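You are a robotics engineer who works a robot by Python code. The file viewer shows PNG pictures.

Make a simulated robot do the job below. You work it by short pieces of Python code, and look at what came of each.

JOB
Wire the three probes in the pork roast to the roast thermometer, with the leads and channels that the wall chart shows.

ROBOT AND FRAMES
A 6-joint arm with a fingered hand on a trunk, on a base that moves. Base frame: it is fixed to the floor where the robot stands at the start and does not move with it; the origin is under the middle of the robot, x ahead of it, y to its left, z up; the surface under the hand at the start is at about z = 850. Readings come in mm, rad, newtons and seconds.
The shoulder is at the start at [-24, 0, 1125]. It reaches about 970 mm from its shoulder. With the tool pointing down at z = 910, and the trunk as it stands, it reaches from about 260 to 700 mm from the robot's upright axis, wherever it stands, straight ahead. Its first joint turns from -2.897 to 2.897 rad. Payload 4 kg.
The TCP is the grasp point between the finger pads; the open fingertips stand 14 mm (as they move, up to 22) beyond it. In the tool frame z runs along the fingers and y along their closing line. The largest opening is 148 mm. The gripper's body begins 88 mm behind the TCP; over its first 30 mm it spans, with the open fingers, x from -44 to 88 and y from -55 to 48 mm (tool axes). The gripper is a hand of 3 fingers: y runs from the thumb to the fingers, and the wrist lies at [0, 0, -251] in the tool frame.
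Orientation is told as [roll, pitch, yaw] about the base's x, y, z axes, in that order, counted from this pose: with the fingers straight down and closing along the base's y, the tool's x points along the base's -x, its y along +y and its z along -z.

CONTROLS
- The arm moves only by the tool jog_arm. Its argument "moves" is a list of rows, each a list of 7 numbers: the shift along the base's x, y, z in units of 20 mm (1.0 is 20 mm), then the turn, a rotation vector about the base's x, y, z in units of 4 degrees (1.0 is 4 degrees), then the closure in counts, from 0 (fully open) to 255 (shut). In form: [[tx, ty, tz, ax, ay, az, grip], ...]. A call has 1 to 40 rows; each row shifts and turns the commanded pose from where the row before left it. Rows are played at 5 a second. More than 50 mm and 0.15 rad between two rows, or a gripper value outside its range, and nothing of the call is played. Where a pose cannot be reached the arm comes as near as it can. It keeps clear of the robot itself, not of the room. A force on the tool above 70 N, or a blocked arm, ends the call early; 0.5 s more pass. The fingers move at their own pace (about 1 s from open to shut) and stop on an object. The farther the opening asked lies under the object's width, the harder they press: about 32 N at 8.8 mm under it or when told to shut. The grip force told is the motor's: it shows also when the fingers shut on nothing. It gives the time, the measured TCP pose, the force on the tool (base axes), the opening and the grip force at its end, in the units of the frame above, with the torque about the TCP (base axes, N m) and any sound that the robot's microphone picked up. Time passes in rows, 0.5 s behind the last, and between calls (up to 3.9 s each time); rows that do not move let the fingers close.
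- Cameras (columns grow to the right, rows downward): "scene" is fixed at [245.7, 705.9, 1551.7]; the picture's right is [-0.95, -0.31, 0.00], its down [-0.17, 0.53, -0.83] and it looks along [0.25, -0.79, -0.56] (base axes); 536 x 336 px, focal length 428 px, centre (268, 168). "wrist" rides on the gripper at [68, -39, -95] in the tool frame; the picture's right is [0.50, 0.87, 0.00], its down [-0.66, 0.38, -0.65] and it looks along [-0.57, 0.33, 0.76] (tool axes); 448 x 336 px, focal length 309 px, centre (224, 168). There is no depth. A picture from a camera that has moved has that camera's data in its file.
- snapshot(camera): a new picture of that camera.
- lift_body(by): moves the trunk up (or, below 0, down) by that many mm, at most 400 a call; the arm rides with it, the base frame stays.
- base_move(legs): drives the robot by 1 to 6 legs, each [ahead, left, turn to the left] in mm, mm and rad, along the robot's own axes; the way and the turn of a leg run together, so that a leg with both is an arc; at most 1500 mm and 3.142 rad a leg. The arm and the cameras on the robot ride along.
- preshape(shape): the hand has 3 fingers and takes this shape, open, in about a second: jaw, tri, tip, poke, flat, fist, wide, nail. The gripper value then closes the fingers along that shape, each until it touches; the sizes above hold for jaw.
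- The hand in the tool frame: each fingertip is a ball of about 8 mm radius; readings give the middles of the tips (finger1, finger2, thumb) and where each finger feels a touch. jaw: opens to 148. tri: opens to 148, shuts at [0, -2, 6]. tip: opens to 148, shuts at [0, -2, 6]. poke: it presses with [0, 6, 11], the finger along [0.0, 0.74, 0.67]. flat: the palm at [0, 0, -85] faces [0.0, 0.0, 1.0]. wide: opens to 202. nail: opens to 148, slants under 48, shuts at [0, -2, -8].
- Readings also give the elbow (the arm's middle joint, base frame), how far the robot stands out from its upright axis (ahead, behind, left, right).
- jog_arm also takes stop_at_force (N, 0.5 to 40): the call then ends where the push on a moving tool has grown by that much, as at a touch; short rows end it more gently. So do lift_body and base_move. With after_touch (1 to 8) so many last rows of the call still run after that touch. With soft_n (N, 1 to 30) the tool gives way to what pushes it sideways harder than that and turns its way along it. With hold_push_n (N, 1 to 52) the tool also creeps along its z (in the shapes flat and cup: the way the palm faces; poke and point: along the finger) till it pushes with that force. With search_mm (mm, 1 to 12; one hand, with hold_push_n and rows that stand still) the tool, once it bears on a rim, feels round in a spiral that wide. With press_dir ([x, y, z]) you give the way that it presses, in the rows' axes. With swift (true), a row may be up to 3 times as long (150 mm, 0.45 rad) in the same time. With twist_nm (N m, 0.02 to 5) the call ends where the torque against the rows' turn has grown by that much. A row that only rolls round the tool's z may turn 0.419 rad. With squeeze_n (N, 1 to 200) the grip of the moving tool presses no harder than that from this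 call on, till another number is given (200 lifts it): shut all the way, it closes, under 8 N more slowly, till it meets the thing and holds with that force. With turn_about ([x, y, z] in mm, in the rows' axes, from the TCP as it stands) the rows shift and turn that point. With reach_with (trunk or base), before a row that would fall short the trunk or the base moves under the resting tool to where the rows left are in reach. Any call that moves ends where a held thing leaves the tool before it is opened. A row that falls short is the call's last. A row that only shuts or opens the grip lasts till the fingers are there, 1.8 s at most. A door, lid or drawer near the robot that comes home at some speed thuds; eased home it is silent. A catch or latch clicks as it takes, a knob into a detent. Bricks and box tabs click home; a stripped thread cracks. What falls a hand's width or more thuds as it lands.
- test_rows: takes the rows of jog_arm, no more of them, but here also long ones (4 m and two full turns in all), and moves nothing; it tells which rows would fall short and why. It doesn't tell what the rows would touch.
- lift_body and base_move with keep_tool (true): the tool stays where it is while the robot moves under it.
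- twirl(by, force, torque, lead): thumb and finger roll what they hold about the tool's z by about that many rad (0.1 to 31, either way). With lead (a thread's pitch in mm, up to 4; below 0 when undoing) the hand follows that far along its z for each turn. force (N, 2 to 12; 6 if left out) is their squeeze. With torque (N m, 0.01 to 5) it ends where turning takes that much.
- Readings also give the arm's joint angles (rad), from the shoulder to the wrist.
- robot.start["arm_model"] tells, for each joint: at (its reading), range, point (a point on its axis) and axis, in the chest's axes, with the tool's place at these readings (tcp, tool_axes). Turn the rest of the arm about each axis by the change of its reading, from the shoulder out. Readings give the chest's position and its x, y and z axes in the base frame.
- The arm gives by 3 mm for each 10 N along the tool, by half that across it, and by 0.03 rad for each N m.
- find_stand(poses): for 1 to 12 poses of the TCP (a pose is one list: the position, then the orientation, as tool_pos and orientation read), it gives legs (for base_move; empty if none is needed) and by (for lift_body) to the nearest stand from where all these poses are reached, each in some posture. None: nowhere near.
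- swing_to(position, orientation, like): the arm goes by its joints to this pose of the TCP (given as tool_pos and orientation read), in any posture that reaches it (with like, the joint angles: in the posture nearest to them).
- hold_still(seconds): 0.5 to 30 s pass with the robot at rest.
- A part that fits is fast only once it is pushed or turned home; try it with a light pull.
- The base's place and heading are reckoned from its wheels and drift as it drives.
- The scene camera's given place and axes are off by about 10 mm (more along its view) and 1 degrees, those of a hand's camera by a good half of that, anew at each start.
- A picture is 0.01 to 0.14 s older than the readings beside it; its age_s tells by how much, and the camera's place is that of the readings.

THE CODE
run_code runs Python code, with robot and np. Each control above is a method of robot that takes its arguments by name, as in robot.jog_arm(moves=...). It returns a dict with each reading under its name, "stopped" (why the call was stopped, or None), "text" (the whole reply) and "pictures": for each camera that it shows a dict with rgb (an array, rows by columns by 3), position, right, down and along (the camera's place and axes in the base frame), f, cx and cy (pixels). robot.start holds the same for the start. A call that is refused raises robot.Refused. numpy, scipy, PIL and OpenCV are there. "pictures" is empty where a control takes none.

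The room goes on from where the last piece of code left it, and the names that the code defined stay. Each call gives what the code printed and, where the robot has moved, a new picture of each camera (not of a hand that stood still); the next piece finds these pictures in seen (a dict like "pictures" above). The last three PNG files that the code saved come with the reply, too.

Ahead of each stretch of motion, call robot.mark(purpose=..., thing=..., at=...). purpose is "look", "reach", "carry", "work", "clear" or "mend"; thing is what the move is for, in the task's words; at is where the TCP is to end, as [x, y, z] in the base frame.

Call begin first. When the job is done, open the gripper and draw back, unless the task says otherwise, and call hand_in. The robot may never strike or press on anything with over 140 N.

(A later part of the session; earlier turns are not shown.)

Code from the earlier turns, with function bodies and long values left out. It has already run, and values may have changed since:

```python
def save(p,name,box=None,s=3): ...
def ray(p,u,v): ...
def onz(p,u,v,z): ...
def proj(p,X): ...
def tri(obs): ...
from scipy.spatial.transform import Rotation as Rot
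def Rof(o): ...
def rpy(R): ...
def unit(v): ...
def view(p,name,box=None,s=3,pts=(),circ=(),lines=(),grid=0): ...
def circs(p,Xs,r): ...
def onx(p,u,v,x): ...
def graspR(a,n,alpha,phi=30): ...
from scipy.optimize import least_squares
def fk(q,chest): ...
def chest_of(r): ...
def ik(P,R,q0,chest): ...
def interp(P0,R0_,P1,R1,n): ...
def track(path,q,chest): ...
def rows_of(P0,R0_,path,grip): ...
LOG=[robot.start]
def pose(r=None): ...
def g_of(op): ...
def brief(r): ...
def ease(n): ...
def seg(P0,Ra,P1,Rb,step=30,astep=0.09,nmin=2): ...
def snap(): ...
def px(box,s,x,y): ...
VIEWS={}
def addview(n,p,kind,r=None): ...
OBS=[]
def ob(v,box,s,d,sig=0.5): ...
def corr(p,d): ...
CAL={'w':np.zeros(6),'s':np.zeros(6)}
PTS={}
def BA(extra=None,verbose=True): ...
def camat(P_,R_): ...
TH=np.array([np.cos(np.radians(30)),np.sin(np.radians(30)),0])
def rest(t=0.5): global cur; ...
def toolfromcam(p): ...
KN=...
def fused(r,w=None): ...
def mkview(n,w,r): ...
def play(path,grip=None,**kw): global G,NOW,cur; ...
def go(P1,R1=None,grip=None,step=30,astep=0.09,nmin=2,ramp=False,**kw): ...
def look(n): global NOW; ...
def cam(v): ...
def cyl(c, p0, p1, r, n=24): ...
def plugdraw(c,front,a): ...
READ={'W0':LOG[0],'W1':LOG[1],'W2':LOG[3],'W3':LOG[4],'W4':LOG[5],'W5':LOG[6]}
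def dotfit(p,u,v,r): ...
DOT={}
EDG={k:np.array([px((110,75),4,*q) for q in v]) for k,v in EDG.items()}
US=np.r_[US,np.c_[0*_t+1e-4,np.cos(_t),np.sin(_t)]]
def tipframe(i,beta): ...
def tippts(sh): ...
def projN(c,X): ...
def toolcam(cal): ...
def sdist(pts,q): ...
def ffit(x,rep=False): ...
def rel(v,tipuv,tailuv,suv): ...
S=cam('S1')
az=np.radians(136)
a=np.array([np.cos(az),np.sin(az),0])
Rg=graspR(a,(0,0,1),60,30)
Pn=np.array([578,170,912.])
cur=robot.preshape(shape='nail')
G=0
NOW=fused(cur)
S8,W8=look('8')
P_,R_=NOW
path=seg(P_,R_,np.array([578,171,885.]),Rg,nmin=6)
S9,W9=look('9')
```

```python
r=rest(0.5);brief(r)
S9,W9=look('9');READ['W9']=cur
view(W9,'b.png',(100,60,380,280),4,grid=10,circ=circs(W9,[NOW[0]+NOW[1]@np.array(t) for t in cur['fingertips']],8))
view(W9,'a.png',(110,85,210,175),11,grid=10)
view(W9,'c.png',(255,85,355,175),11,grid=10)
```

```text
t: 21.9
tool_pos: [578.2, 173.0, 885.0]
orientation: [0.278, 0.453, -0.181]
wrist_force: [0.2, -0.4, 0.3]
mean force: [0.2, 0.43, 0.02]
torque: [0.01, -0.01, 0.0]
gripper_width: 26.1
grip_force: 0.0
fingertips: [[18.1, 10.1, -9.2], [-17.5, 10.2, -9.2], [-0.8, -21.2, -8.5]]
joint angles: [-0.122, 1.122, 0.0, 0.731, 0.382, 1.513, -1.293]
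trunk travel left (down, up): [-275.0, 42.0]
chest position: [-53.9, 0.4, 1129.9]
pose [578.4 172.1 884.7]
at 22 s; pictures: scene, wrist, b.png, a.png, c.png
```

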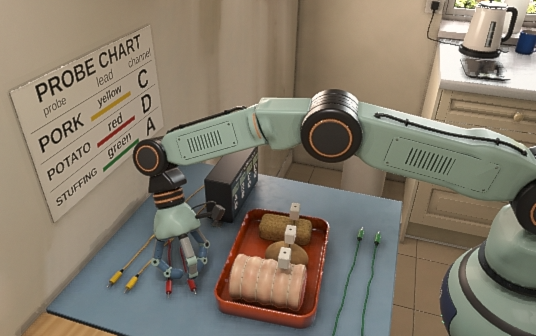

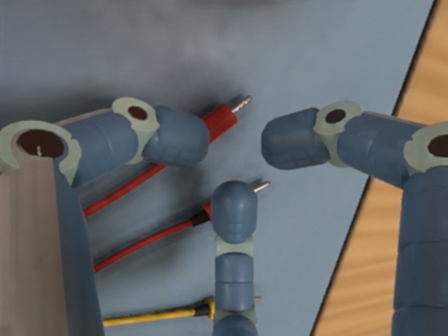

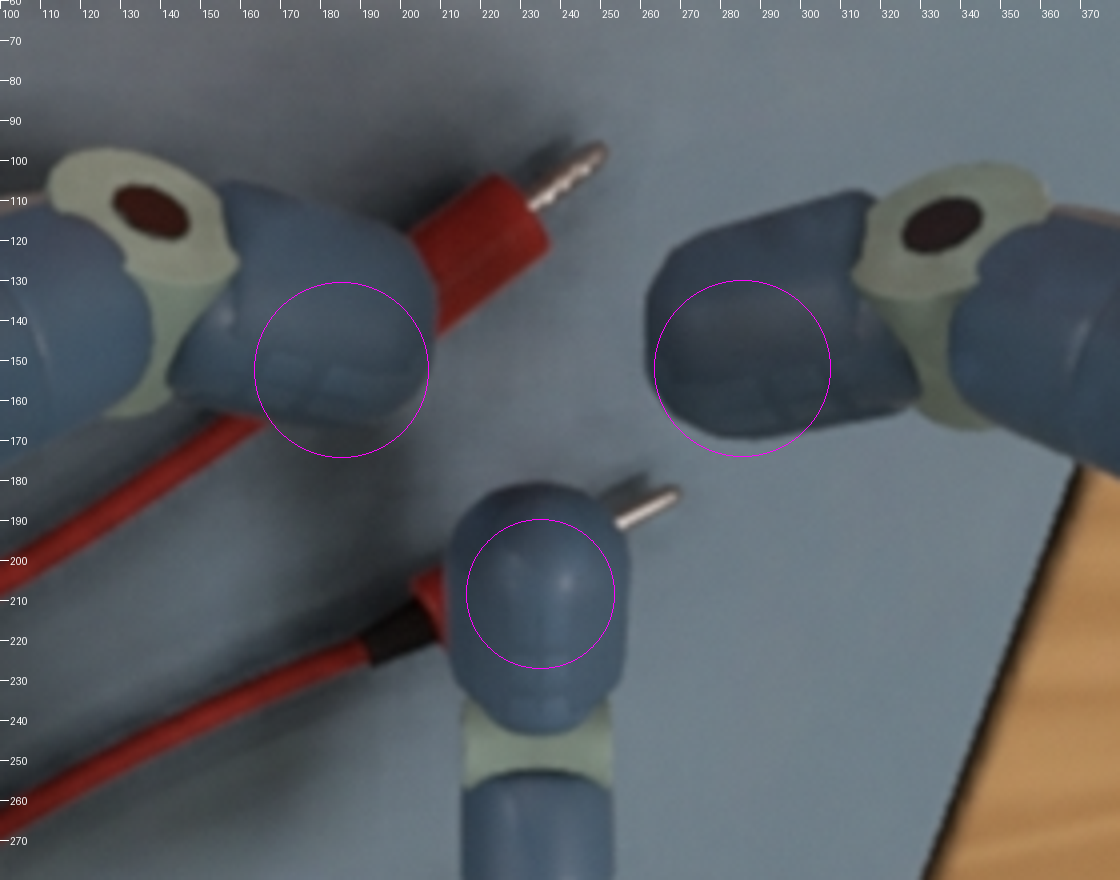

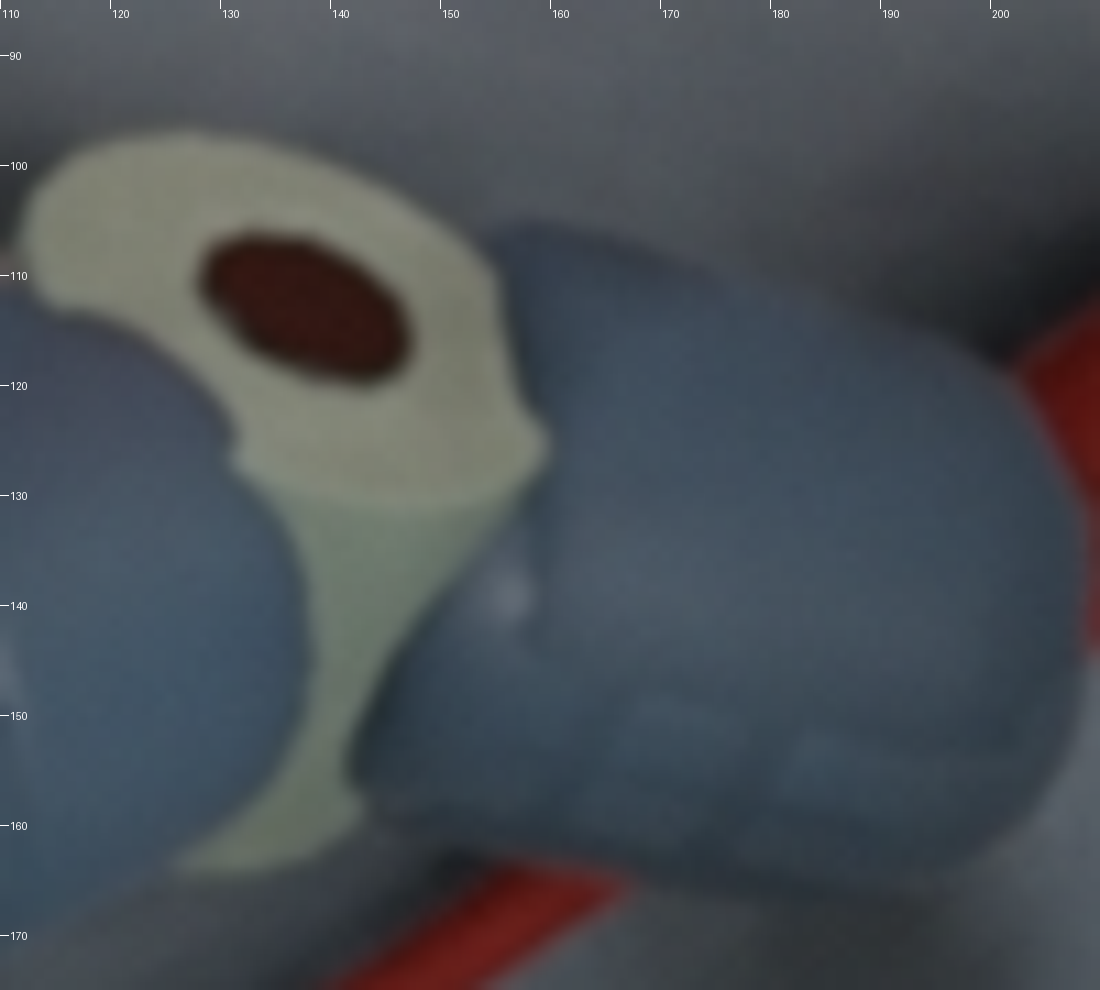

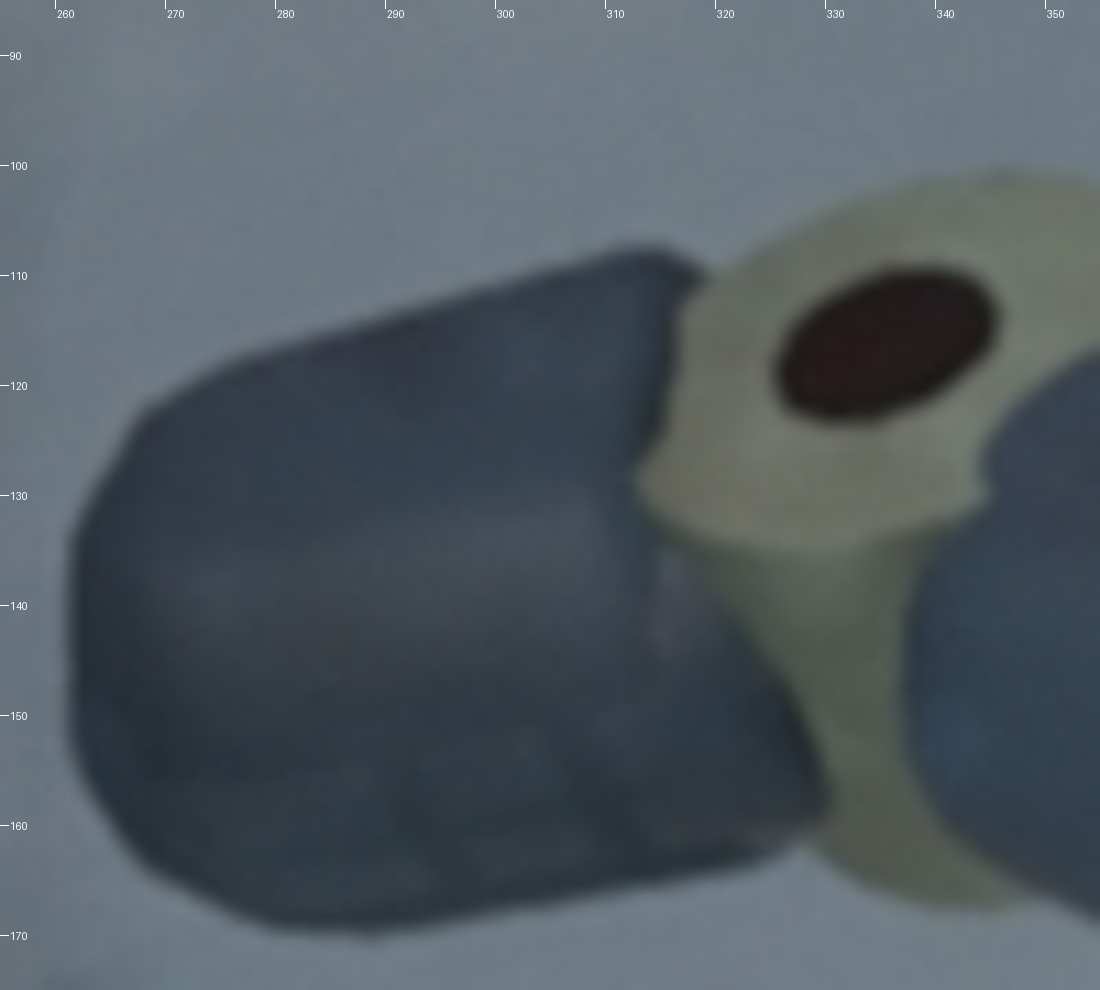

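```python
EDG['W9',2]=np.array([px((110,85),11,*q) for q in [(620,232),(760,273),(900,320),(1010,370),(1060,450),(1087,540),(1087,660),(1065,770),(1010,845),(920,885),(760,888),(600,868)]])
EDG['W9',0]=np.array([px((255,85),11,*q) for q in [(560,265),(420,305),(250,355),(150,402),(100,480),(70,560),(70,720),(100,810),(160,880),(280,933),(420,932),(600,897)]])
EDG['W9',1]=np.array([px((100,60),4,*q) for q in [(450,660),(446,600),(450,545),(470,510),(505,488),(540,482),(575,488),(608,510),(626,545),(630,600),(626,660)]])
DOT['W9',(2,2)]=dotfit(W9,137.7,113,12);DOT['W9',(0,2)]=dotfit(W9,335.6,116.3,12.5)
keys=list(EDG)
def tippts(sh):
    e,h,w,rf,on,le,ln,lw=sh;U=US[US[:,0]>0];q=np.sqrt(((h-rf)*U[:,1])**2+((w-rf)*U[:,2])**2)+1e-9
    A=np.c_[0*q+e-rf,(h-rf)*U[:,1]/np.hypot(U[:,1],U[:,2]+1e-9)+on,(w-rf)*U[:,2]/np.hypot(U[:,1],U[:,2]+1e-9)]+rf*U
    B=A[-72:].copy();B[:,0]=-14
    y=np.linspace(-1,1,9);L=np.c_[le-1.0*y*y,ln-0.8*y*y,lw*y]
    return np.r_[A,B,L]
def ffit(x,rep=False):
    c=toolcam(np.r_[x[:3],CAL['w'][3:]]);sh=x[3:11];L3,hw,kn=x[11:14];per=x[14:].reshape(-1,4);r=[(x[:3]-CAL['w'][:3])/[0.6,2.5,2.5],(per[:,1:]/0.45).ravel(),[(hw-9)/1],(sh[5:]-[8,5.5,4.5])/2]
    T=tippts(sh)
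    for (v,i),p in zip(keys,per):
        F=tipframe(i,p[0]);m=np.array(READ[v]['fingertips'][i])+p[1:]
        e=sdist(projN(c,m+T@F.T),EDG[v,i]);r.append(e/0.5)
        if (v,(i,2)) in DOT:
            k=m-F[:,0]*L3+F[:,1]*kn+F[:,2]*hw*(1 if i==2 else -1);r.append((proj(c,k)-DOT[v,(i,2)])/0.6)
        if rep: print(v,i,np.degrees(p[0]).round(1),p[1:],np.abs(e).max().round(2),r[-1] if i!=1 else '')
    b={k:p[0] for k,p in zip(keys,per)}
    r.append([(b[v,0]-b[v,1])/0.05 for v in ('W1','W2','W3','W9')])
    return np.concatenate([np.ravel(a) for a in r])
x0=np.r_[CAL['w'][:3],8,9.5,9.6,8,0,8.5,5.5,4.5,20,9,0,np.ravel([[1.3 if k[0]=='W9' else (0.45 if k[1]==2 else 0.8),0,0,0] for k in keys])]
sf=least_squares(ffit,x0,loss='soft_l1',x_scale='jac',max_nfev=60);ffit(sf.x,True)
print(sf.cost,'cam',sf.x[:3],'e,h,w,rf,on,le,ln,lw',sf.x[3:11],'L3,hw,kn',sf.x[11:14],np.sqrt(np.diag(np.linalg.pinv(sf.jac.T@sf.jac)))[:14])
```

```text
W1 2 26.4 [-0.02  -0.287  1.669] 0.94 [-0.668 -0.001]
W1 0 47.2 [0.154 0.025 0.419] 0.64 [-0.085 -0.248]
W1 1 45.4 [-0.651  0.468 -1.043] 0.32 
W2 2 28.8 [0.318 0.243 0.544] 1.18 [-0.04   0.341]
W2 0 48.2 [-0.485  0.339 -0.258] 0.44 [0.349 0.228]
W2 1 47.8 [ 0.052  0.843 -0.137] 0.35 
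W3 2 31.3 [ 0.181  0.825 -0.391] 0.58 [0.879 0.1  ]
W3 0 48.9 [ 0.057 -0.546  0.017] 0.31 [-0.268 -0.336]
W3 1 47.2 [-0.206 -0.023 -0.724] 0.72 
W9 2 74.0 [ 1.402 -0.335  0.3  ] 1.38 [ 0.33  -0.095]
W9 0 74.3 [-0.464 -0.649 -0.   ] 0.61 [ 0.214 -0.029]
W9 1 74.8 [ 0.18  -0.389  0.142] 0.66 
49.53021911886921 cam [-3.937  0.954 -3.955] e,h,w,rf,on,le,ln,lw [ 7.936 10.164 10.066  7.95   3.243  9.057  5.506  4.479] L3,hw,kn [21.147  8.127  0.871] [0.195 0.504 1.96  0.58  0.173 0.174 0.614 0.681 0.536 0.869 0.353 0.793
 0.381 0.667]
at 22 s; pictures: none, as the robot has not moved
```

```python
ob('W8',(140,70),8,dict(r2btip=(742,143),r2btail=(170,578),r1tip=(895,763),r1tail=(333,1033)),0.4)
ob('W9',(100,60),4,dict(r2btip=(604,149),r1tip=(680,491),r1tail=(366,652)),0.5)
ob('S9',(140,210),10,dict(r2btip=(557,836)),0.6)
PRI=np.array([-3.9,0.8,-3.4])
import inspect
def BA2(verbose=1,extra=None):
    names=sorted({o[1] for o in OBS});vn=sorted({o[0] for o in OBS}|{k[0] for k in KN})
    X0=[]
    for n in names:
        if n not in PTS:
            oo=[(cam(o[0]),o[2],o[3]) for o in OBS if o[1]==n]
            PTS[n]=tri(oo)[0] if len(oo)>1 else onz(*oo[0],855)
        X0+=list(PTS[n])
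    wv=[v for v in vn if VIEWS[v][1]=='w'];nw=6*len(wv)
    x0=np.r_[CAL['w'],CAL['s'],[67,-46,78,-13.7],np.zeros(nw),X0]
    def f(x,rep=False):
        cal={'w':x[:6],'s':x[6:12]};k=x[12:16];dv=x[16:16+nw].reshape(-1,6);X=dict(zip(names,x[16+nw:].reshape(-1,3)))
        cw={v:corr(VIEWS[v][0],cal[VIEWS[v][1]]) for v in vn};cams=dict(cw)
        for v,d in zip(wv,dv): cw[v]=corr(cams[v],d)
        r=[(x[:3]-PRI)/[0.5,0.8,1.5],x[3:6]/0.01,x[6:9]/12,x[9:12]/0.02,(dv[:,:3]/0.55).ravel(),(dv[:,3:]/0.001).ravel()]
        for v,n,u,w,sg in OBS:
            e=proj(cw[v],X[n])-[u,w];r.append(e/sg)
            if rep and np.abs(e).max()>0.9: print('  res',v,n,e)
        for v,s_,azf,kn,u,w in KN:
            if s_!='A': continue
            _,_,P_,R_=VIEWS[v];rho,z=k[(kn-1)*2:][:2];an=np.radians(azf)
            er=np.array([np.cos(an),np.sin(an),0]);et=np.array([-np.sin(an),np.cos(an),0]);c=er*rho+[0,0,z]
            sg=np.sign((R_.T@(cams[v]['position']-P_)-c)@et);Xw=P_+R_@(c+et*sg*9)
            if v[0]=='S': r.append((proj(cams[v],Xw)-[u,w])/1.0)
        r.append((k-[67,-46,78,-14.5])/1.5)
        r.append([(X[n][2]-855)/0.6 for n in names if n.endswith(('tip','tail'))])
        r.append([(np.linalg.norm(X[n]-X[n[:-3]+'tail'])-50.8)/0.6 for n in names if n.endswith('tip') and n[:-3]+'tail' in X])
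        if extra: r.append(extra(X))
        if rep: return cal,k,X,cw
        return np.concatenate([np.ravel(a) for a in r])
    s=least_squares(f,x0,loss='soft_l1',x_scale='jac',max_nfev=25)
    cal,k,X,cw=f(s.x,1);CAL.update(cal);PTS.update(X);CW.update(cw)
    sd=np.sqrt(np.diag(np.linalg.pinv(s.jac.T@s.jac)))
    print('cost',round(s.cost,1),'w',cal['w'],'s',cal['s'])
    for i,n in enumerate(names):
        if verbose==1 or (verbose and n.startswith(verbose)): print(n,X[n].round(1),sd[16+nw+3*i:][:3].round(1))
CW={}
BA2()
tail,tip=PTS['r2btail'],PTS['r2btip'];a=unit((tip-tail)*[1,1,0]);print(np.degrees(np.arctan2(a[1],a[0])))
```

```text
res W1 r1tip [-0.181 -1.392]
  res W1 r1tail [0.85  1.075]
  res W0 r1tail [0.802 1.093]
cost 18.7 w [-4.06   0.333 -2.884 -0.011 -0.007 -0.001] s [-0.754 -1.987  5.593  0.005  0.005 -0.014]
pork [387.5 146.8 983.1] [1.3 1.2 2.3]
r1tail [626.5 170.9 855.9] [1.2 1.  0.9]
r1tip [604.  216.7 855. ] [1.1 0.9 0.5]
r2btail [591.4 154.2 855. ] [1.  0.9 0.6]
r2btip [556.9 191.3 854.9] [1.  0.9 0.5]
r2tail [588.4 150.2 855.1] [1.1 0.8 0.5]
r2tip [569.5 197.7 854.8] [1.  0.9 0.5]
y1tail [732.7 184.2 854.9] [1.6 1.3 0.5]
y1tip [735.2 234.9 854.9] [1.7 1.4 0.5]
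y2tail [694.5 185.7 854.9] [1.5 1.2 0.5]
y2tip [695.  236.4 855. ] [1.5 1.2 0.5]
132.82817614255333
at 22 s; pictures: none, as the robot has not moved
```

```python
OBS=[(o[0],o[1].replace('r1','r1b'),*o[2:]) if o[0] in('W8','W9') and o[1].startswith('r1') else o for o in OBS]
BA2(verbose='r')
tail,tip=PTS['r2btail'],PTS['r2btip'];a=unit((tip-tail)*[1,1,0]);AZP=np.arctan2(a[1],a[0])
CN=-7.4*TH+np.array([0,0,-4.])
def nailpose(gp,az,z,alpha=60,phi=30):
    R_=graspR([np.cos(az),np.sin(az),0],(0,0,1),alpha,phi)
    t=np.array([np.cos(np.radians(phi)),np.sin(np.radians(phi)),0])
    P_=gp-R_@(-7.4*t+[0,0,-4.]);P_[2]=z;return P_,R_
gp=tail+a*17
Pa,Ra=nailpose(gp,AZP-np.radians(10),868);Pb,_=nailpose(gp,AZP-np.radians(10),852)
print(Pa,Pb)
P_,R_=NOW
path=interp(P_,R_,Pa,Ra,4)+interp(Pa,Ra,Pb,Ra,8)
r=play(path,g_of(23),stop_at_force=2.5)
S10,W10=look('10');READ['W10']=cur
view(W10,'b.png',(100,60,380,280),4,grid=10)
view(S10,'c.png',(140,210,240,310),10,grid=10)
```

```text
cost 8.5 w [-3.933  0.707 -3.168 -0.011 -0.008 -0.   ] s [-1.122 -2.379  5.526  0.005  0.006 -0.012]
r1btail [627.7 172.  855. ] [1.1 0.9 0.6]
r1btip [604.3 217.2 855. ] [1.1 1.  0.6]
r1tail [626.  169.4 855.1] [1.2 1.  0.6]
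r1tip [606.1 216.2 855. ] [1.3 1.  0.5]
r2btail [591.8 154.6 855. ] [0.9 0.9 0.6]
r2btip [557.2 191.8 855. ] [0.9 0.9 0.5]
r2tail [588.7 149.7 855.2] [1.  0.9 0.5]
r2tip [569.9 197.3 854.9] [1.  0.9 0.5]
[575.613 174.146 868.   ] [575.613 174.146 852.   ]
t: 24.8
tool_pos: [575.4, 174.0, 856.6]
orientation: [0.283, 0.449, -0.41]
wrist_force: [0.7, 0.0, 0.9]
torque: [0.0, 0.04, -0.02]
gripper_width: 23.3
grip_force: 0.1
fingertips: [[17.9, 9.5, -7.9], [-17.2, 10.1, -7.4], [-0.5, -19.0, -8.0]]
touch: [-, -, [-4.9, -22.2, -0.8]]
joint angles: [-0.103, 1.052, 0.0, 0.965, 0.471, 1.279, -1.196]
joints allow a turn about the tool's z of: [4.189, -1.745]
trunk travel left (down, up): [-275.0, 42.0]
chest position: [-53.9, 0.4, 1129.9]
stopped in row 12: the force on the tool changed by as much as was asked; the commanded pose now lies on the row's line, as far along as the tool got
log 14 fused [575.7 174.6 857.2] aim [575.6 174.1 852. ]
pose [575.4 174.5 857.4]
at 25 s; pictures: scene, wrist, b.png, c.png
```

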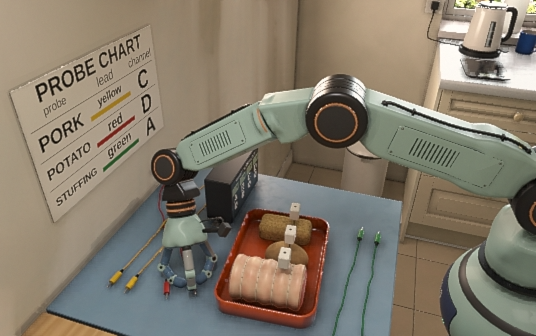

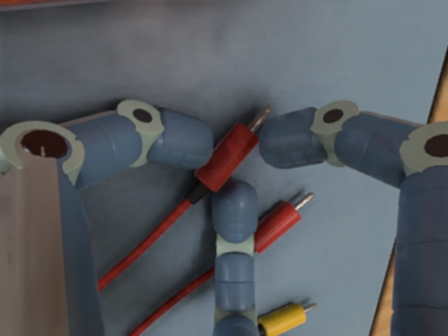

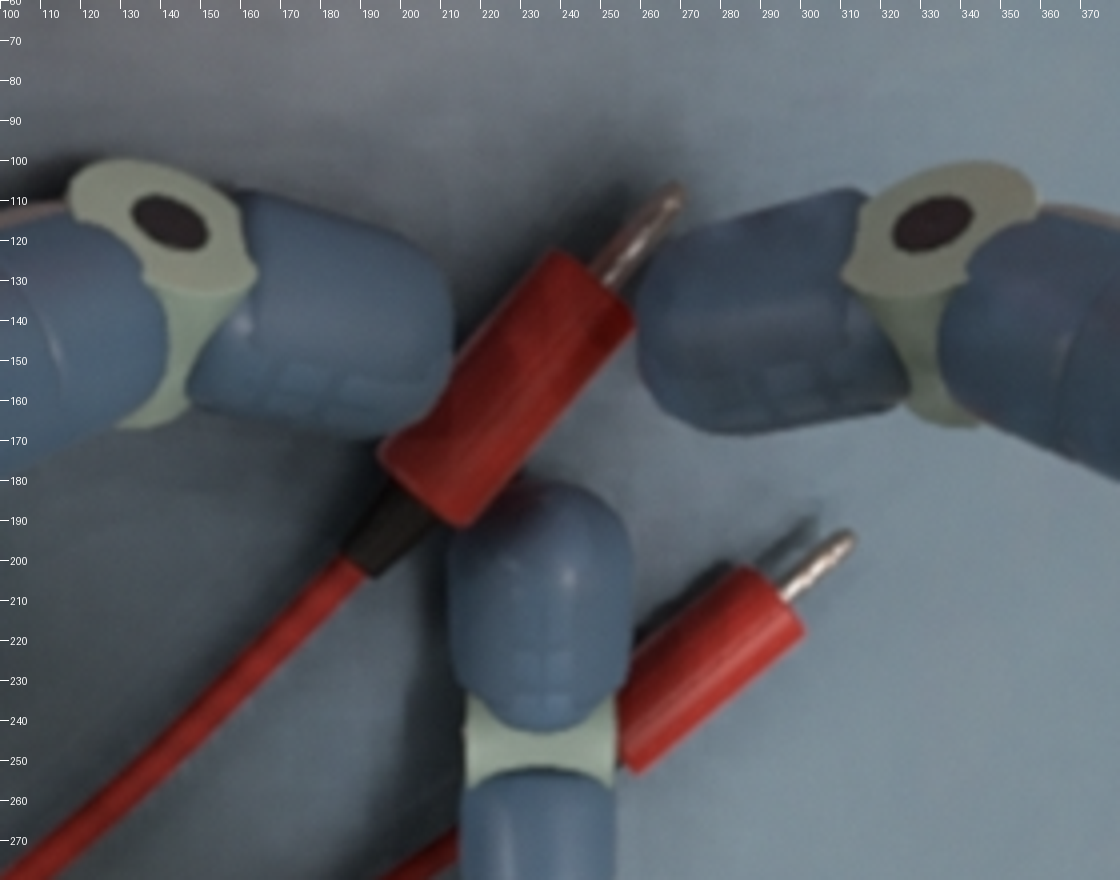

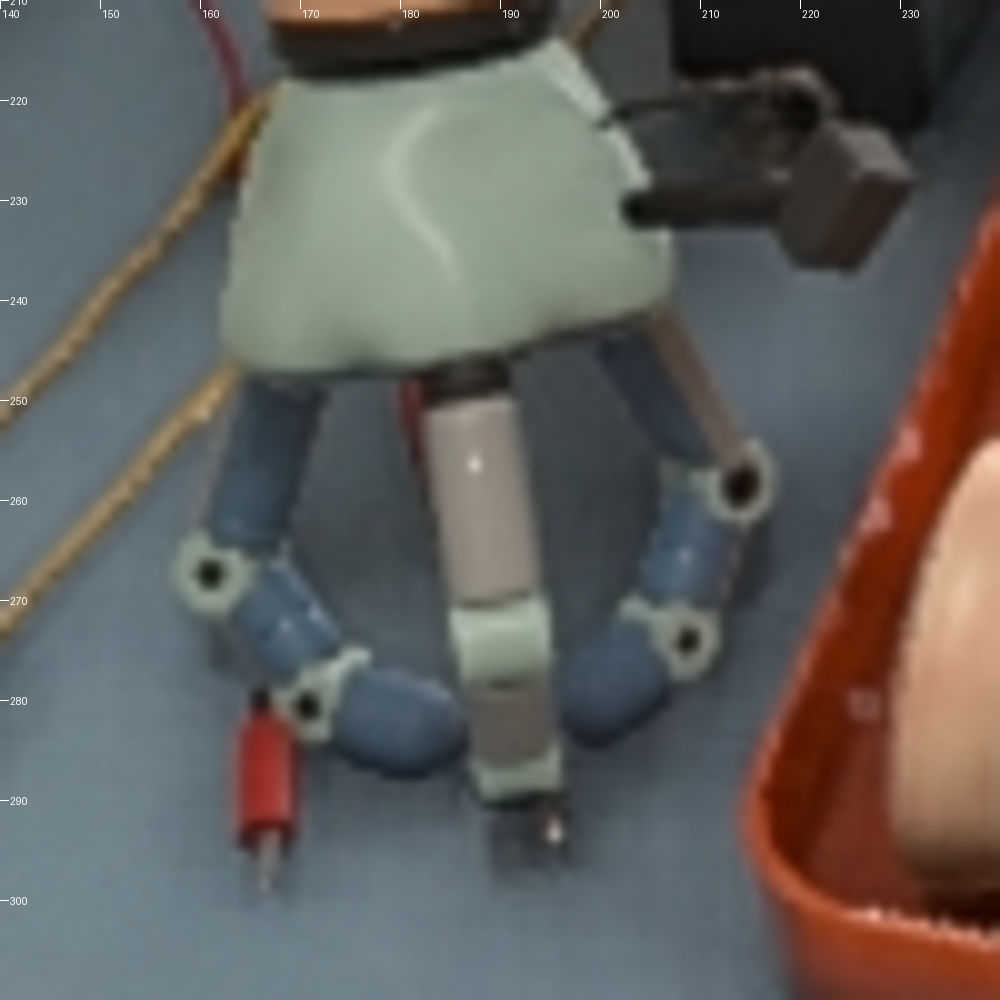

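```python
rel('10',px((100,60),4,678,191),px((100,60),4,355,568),px((140,210),10,556,835))
```

```text
10 tip [557.85  191.355 854.981] [array([0.1, 0.4]), array([0.1, 0. ])] tip on z [557.667 191.289 855.   ] tail on z [592.52  153.678 855.   ] len 51.276987172605835
az 132.82059000741535
  middle 0 [40.4 -3.2 19.4]
  middle 1 [ 11.8 -16.5   3.8]
  middle 2 [17.3 16.6  4.3]
  touch [16.4 17.3 -4.6]
at 25 s; pictures: none, as the robot has not moved
```

```python
P_,R_=NOW
c0=P_+R_@CN
Rn=Rot.from_rotvec([0,0,np.radians(8)]).as_matrix()@R_
Pn=c0-a*0.5-Rn@CN
path=interp(P_,R_,Pn-[0,0,0.5],Rn,3)+[(Pn-[0,0,z],Rn) for z in (1.0,1.4,1.8,2.1)]+[(Pn-[0,0,2.1],Rn)]*5
r=play(path,[G]*3+[255]*9,squeeze_n=5)
S11,W11=look('11');READ['W11']=cur
view(W11,'b.png',(140,70,340,240),6,grid=10)
view(S11,'c.png',(140,210,240,310),10,grid=10)
```

```text
t: 28.2
tool_pos: [573.6, 173.4, 856.4]
orientation: [0.285, 0.448, -0.272]
wrist_force: [0.3, 0.1, 5.2]
mean force: [0.21, 0.19, 5.01]
torque: [0.02, 0.04, -0.01]
gripper_width: 11.6
grip_force: 4.8
fingertips: [[8.9, 6.3, -9.3], [-11.2, 8.0, -8.0], [0.4, -14.0, -7.9]]
touch: [[4.4, 2.3, -3.3], [-9.0, 1.2, -1.6], [-4.6, -8.9, -2.1]]
joint angles: [-0.112, 1.103, 0.0, 0.859, 0.422, 1.379, -1.272]
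joints allow a turn about the tool's z of: [4.189, -1.745]
trunk travel left (down, up): [-275.0, 42.0]
chest position: [-54.2, 0.3, 1129.9]
log 15 fused [573.8 173.  856.8] aim [574.8 173.4 855.3]
pose [573.8 172.4 856.6]
at 28 s; pictures: scene, wrist, b.png, c.png
```

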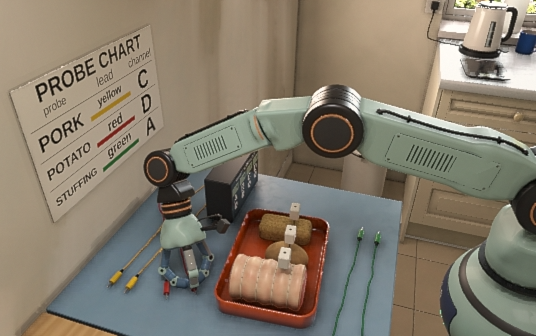

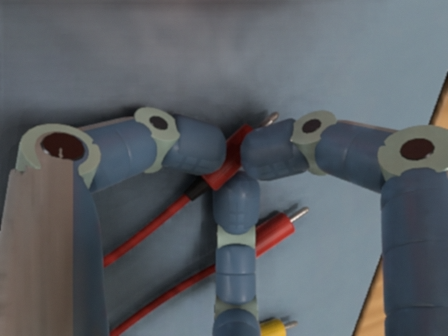

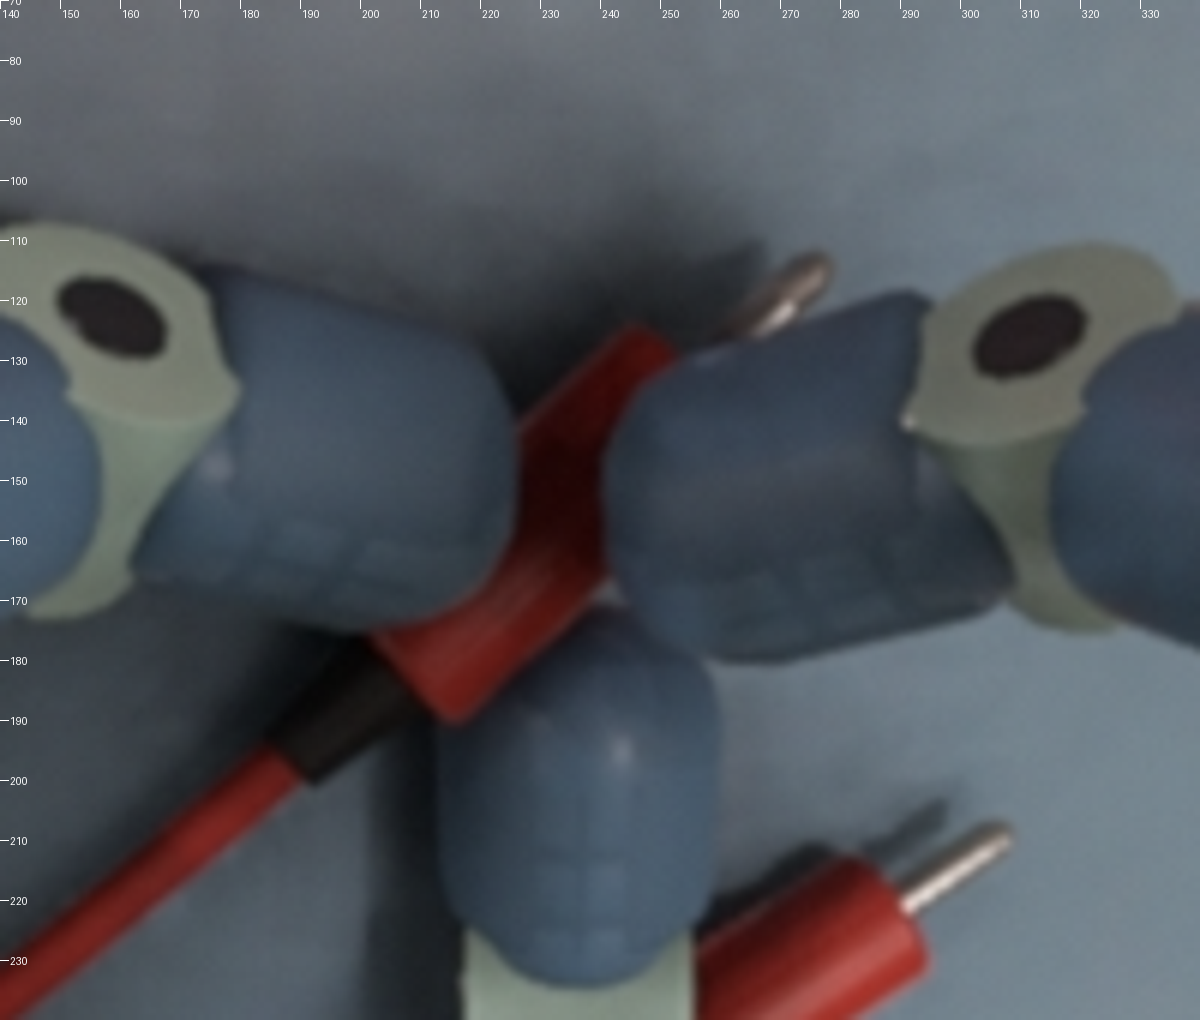

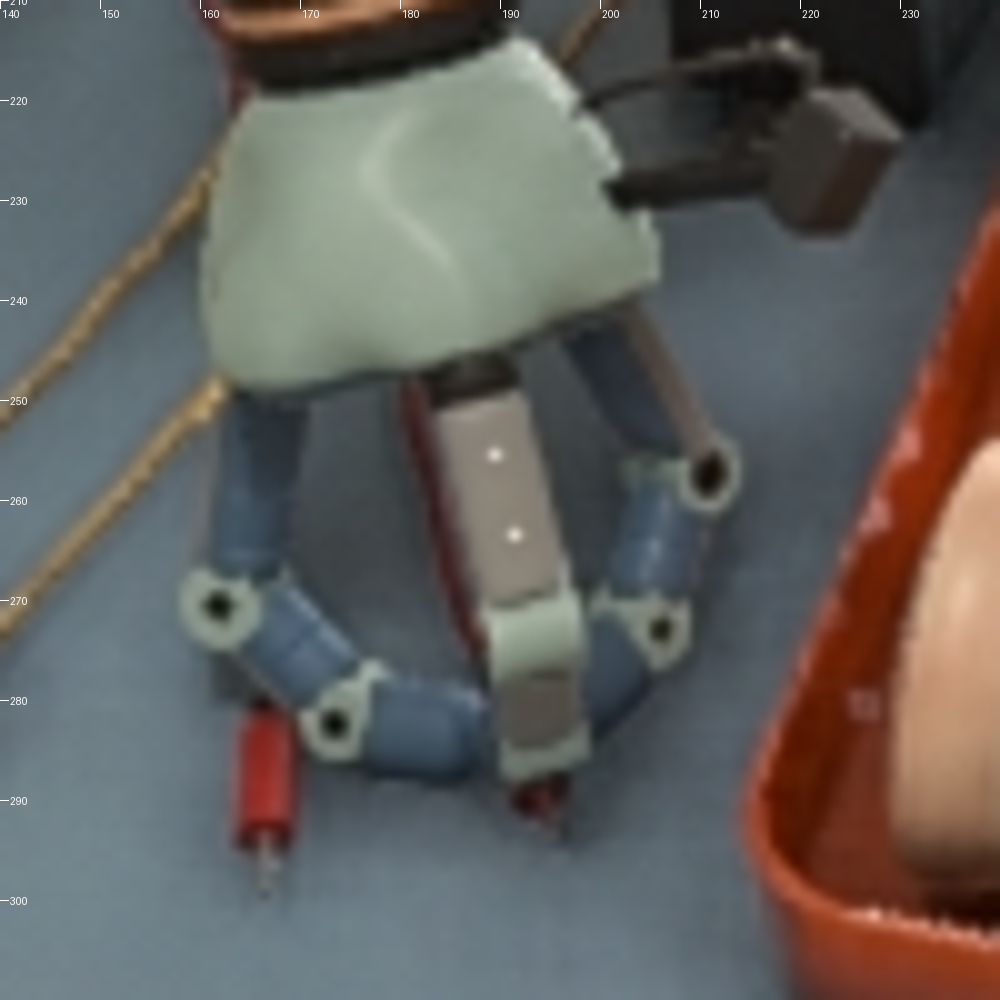

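```python
robot.mark(purpose='carry',thing='red lead, first plug',at=[574,172,890])
P_,R_=NOW
path=[(P_+[0,0,z],R_) for z in (2,5,9,14,20,27,33)]
r=play(path,255)
S12,W12=look('12');READ['W12']=cur
view(W12,'b.png',(140,40,340,240),5,grid=10)
view(S12,'c.png',(140,210,240,310),10,grid=10)
```

```text
t: 30.1
tool_pos: [575.2, 171.2, 887.7]
orientation: [0.282, 0.448, -0.274]
wrist_force: [-0.1, -0.5, -1.0]
torque: [-0.02, 0.0, -0.01]
gripper_width: 11.0
grip_force: 3.7
fingertips: [[10.1, 5.9, -9.0], [-11.7, 6.9, -8.5], [0.4, -14.0, -7.9]]
touch: [[6.4, 2.4, -0.6], [-9.9, 0.2, -2.4], [-4.6, -9.3, -2.7]]
joint angles: [-0.112, 1.051, 0.0, 0.874, 0.419, 1.412, -1.257]
joints allow a turn about the tool's z of: [4.189, -1.745]
trunk travel left (down, up): [-275.0, 42.0]
chest position: [-53.8, 0.4, 1129.9]
log 16 fused [574.8 171.6 887.6] aim [573.8 172.4 889.6]
pose [574.6 171.7 887.2]
at 30 s; pictures: scene, wrist, b.png, c.png
```

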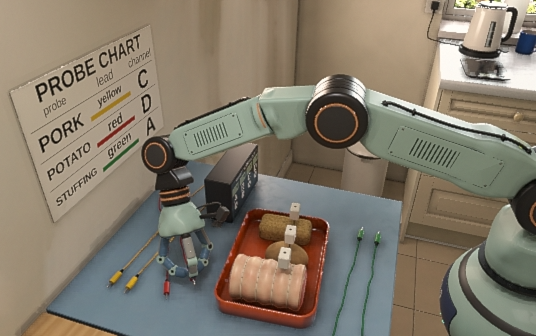

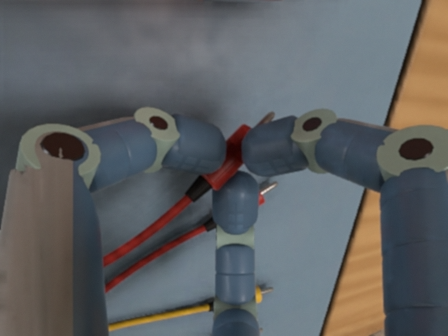

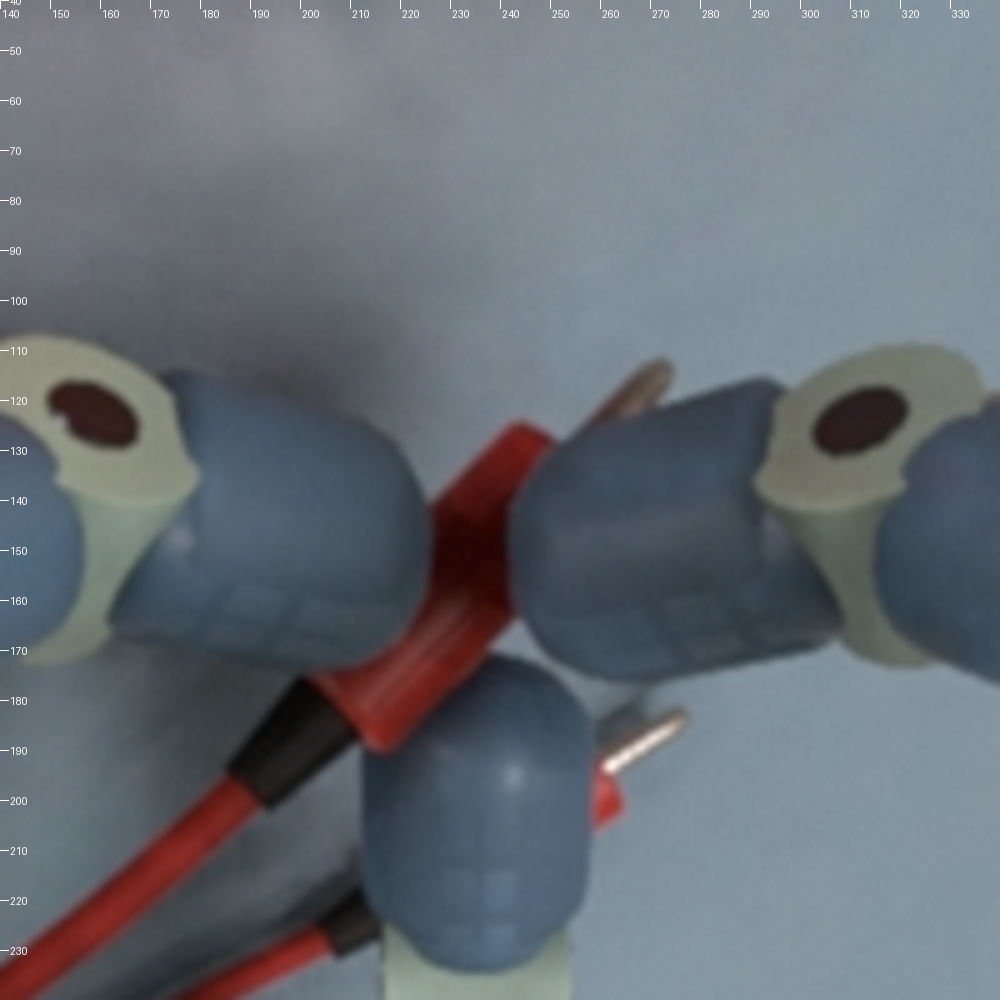

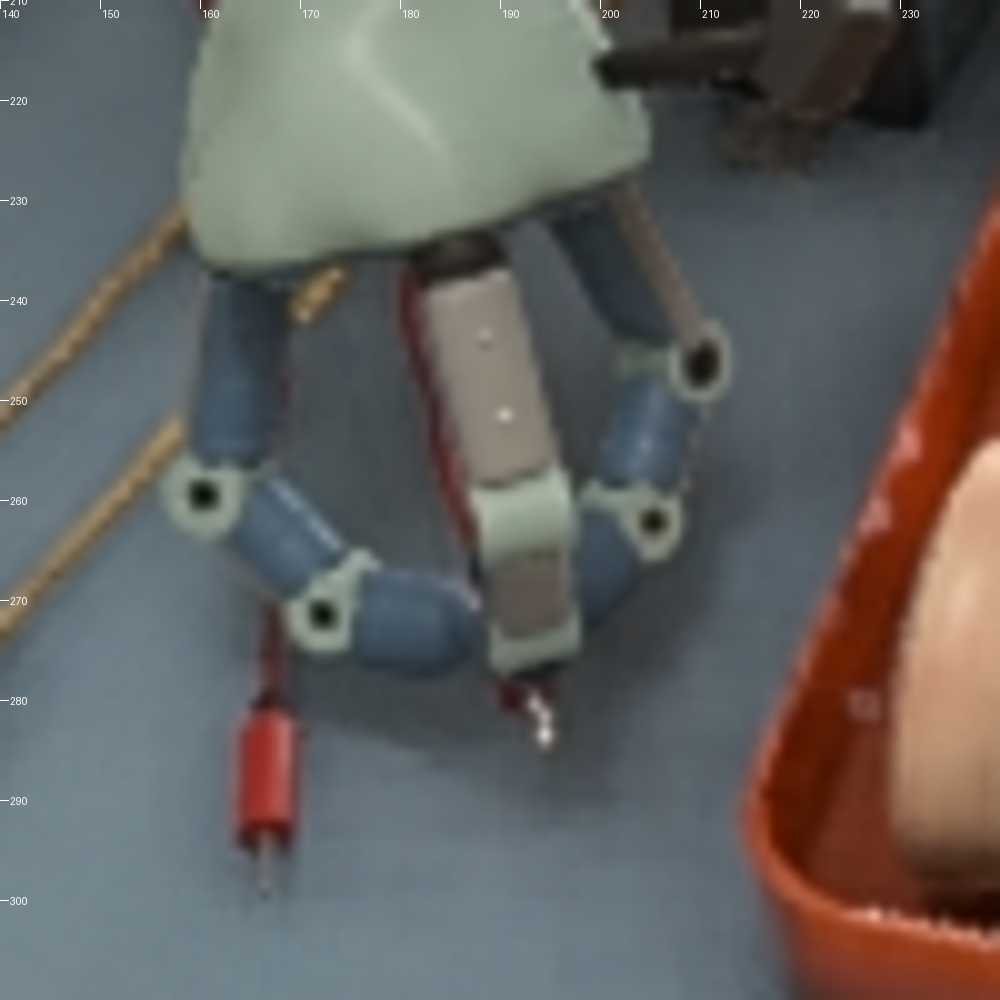

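```python
P_,R_=NOW
r=play([(P_,R_)]*6,255,squeeze_n=12)
S13,W13=look('13');READ['W13']=cur
view(W13,'b.png',(140,40,340,240),5,grid=10)
view(S13,'c.png',(140,210,240,310),10,grid=10)
```

```text
t: 31.5
tool_pos: [575.1, 171.1, 887.5]
orientation: [0.282, 0.448, -0.273]
wrist_force: [0.2, -0.3, -0.3]
mean force: [0.07, 0.17, -0.19]
torque: [-0.01, -0.03, -0.01]
gripper_width: 10.1
grip_force: 8.4
fingertips: [[7.6, 4.0, -9.5], [-11.7, 6.9, -8.5], [0.4, -14.0, -7.9]]
touch: [[2.8, 2.6, -2.8], [-10.0, 1.2, -3.6], [-5.1, -8.7, -3.2]]
joint angles: [-0.112, 1.051, 0.0, 0.874, 0.419, 1.412, -1.257]
joints allow a turn about the tool's z of: [4.189, -1.745]
trunk travel left (down, up): [-275.0, 42.0]
chest position: [-53.8, 0.4, 1129.9]
log 17 fused [574.7 171.6 887.6] aim [574.6 171.7 887.2]
pose [574.5 171.6 887.1]
at 32 s; pictures: scene, wrist, b.png, c.png
```

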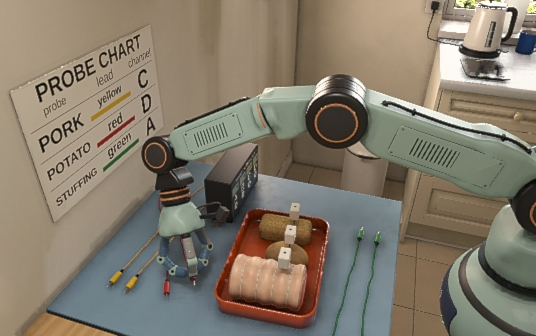

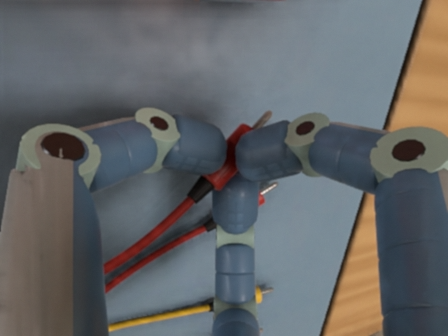

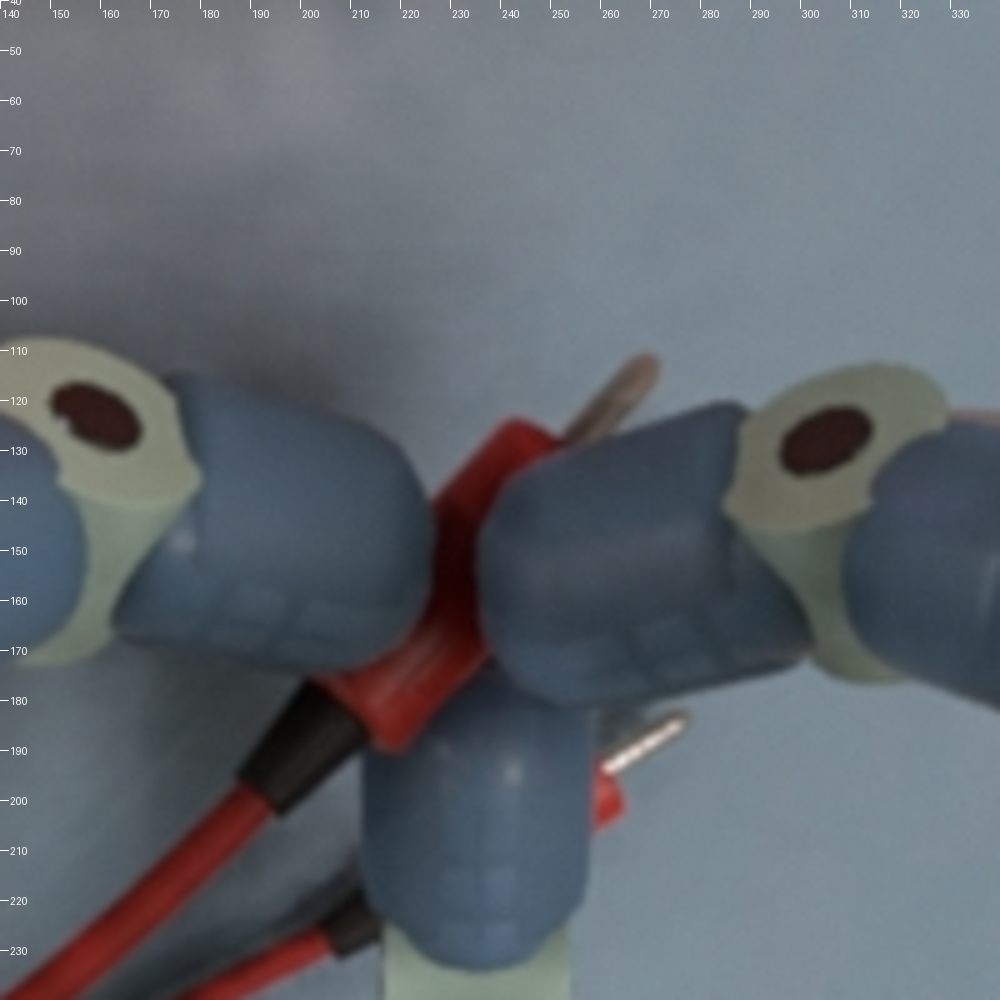

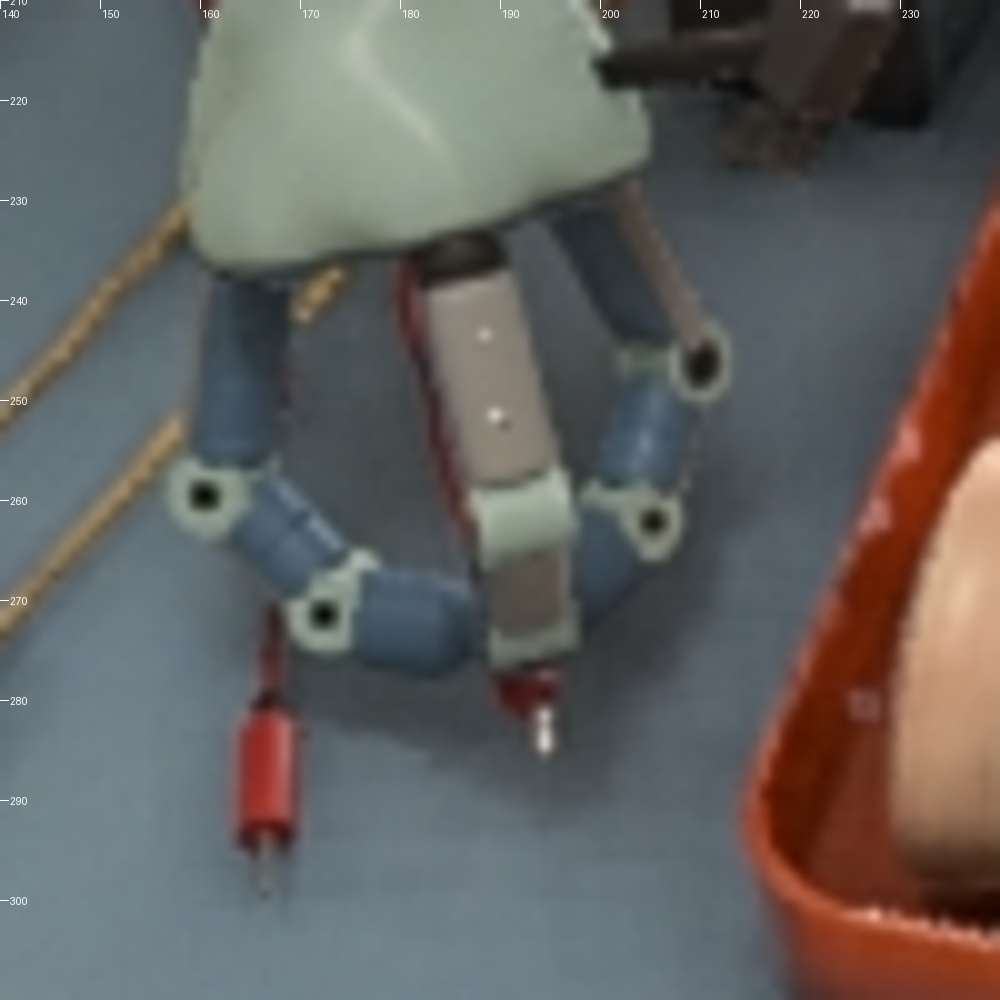

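```python
def inhand(v,tipuv,tailuv=None,suv=None,mid=None,phi=30,verbose=True,x0=None):
    W=cam('W'+v);S=cam('S'+v);P_,R_=VIEWS['W'+v][2:];tc=toolcam(CAL['w'])
    t=np.array([np.cos(np.radians(phi)),np.sin(np.radians(phi)),0]);s=np.cross([0,0,1],t)
    def f(x):
        T=x[:3];d=unit(x[3:6]);r=[(proj(tc,T)-tipuv)/0.6,[np.linalg.norm(x[3:6])-1]]
        if tailuv is not None: r.append((proj(tc,T-d*50.8)-tailuv)/0.8)
        if suv is not None: r.append((proj(S,P_+R_@T)-suv)/0.6)
        if mid is not None:
            e=mid-T;r.append((e-d*(e@d))/0.8)
        return np.concatenate(r)
    sol=least_squares(f,np.r_[20,10,12,0.7,0.4,0.5] if x0 is None else x0);T=sol.x[:3];d=unit(sol.x[3:6])
    if verbose:
        print('tip',T.round(1),'dir',d,'alpha',np.degrees(np.arctan2(d@t,d[2])).round(1),'yaw',np.degrees(np.arcsin(d@s)).round(1),'res',sol.fun.round(1))
        if mid is not None: print('pinch to front',((T-mid)@d-13).round(1))
    return T,d
def pinchmid(r): return (np.array(r['touch'][1])+np.array(r['touch'][2]))/2
inhand('11',px((140,70),6,822,263),px((140,70),6,295,765),None,pinchmid(READ['W11']))
inhand('12',px((140,40),5,664,367),px((140,40),5,248,790),px((140,210),10,545,740),pinchmid(READ['W12']))
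inhand('13',px((140,40),5,650,363),px((140,40),5,260,798),px((140,210),10,544,750),pinchmid(READ['W13']))
P_,R_=NOW
r=play([(P_,R_)]*8,255,squeeze_n=20)
S14,W14=look('14');READ['W14']=cur
view(W14,'b.png',(140,40,340,240),5,grid=10)
view(S14,'c.png',(140,210,240,310),10,grid=10)
```

```text
tip [18.4  9.5 15.1] dir [0.761 0.393 0.516] alpha 58.9 yaw -2.3 res [-0.  -0.   0.  -0.1 -0.1  0.1 -0.4  0.2]
pinch to front 20.1
tip [16.5  9.1 17.7] dir [0.698 0.392 0.6  ] alpha 53.2 yaw -0.6 res [ 0.1 -0.   0.  -0.3  0.1  0.5  0.6  0.  -0.4  0.2]
pinch to front 21.1
tip [15.3  8.7 19.6] dir [0.659 0.365 0.657] alpha 48.9 yaw -0.7 res [ 0.1  0.2  0.   0.1  0.1  0.7  0.2 -0.   0.3 -0.2]
pinch to front 21.7
t: 33.2
tool_pos: [575.1, 171.1, 887.5]
orientation: [0.282, 0.448, -0.273]
wrist_force: [-0.7, 0.6, -0.8]
mean force: [0.08, -0.01, 0.02]
torque: [-0.02, 0.0, 0.01]
gripper_width: 9.7
grip_force: 14.7
fingertips: [[7.2, 3.8, -9.5], [-11.7, 6.9, -8.5], [0.3, -13.4, -8.3]]
touch: [[1.8, 0.8, -2.6], [-9.8, 1.0, -3.8], [-4.6, -9.3, -2.8]]
joint angles: [-0.112, 1.051, 0.0, 0.874, 0.419, 1.412, -1.257]
joints allow a turn about the tool's z of: [4.189, -1.745]
trunk travel left (down, up): [-275.0, 42.0]
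chest position: [-53.8, 0.4, 1129.9]
log 18 fused [574.7 171.6 887.6] aim [574.5 171.6 887.1]
pose [574.5 171.6 887.1]
at 33 s; pictures: scene, wrist, b.png, c.png
```

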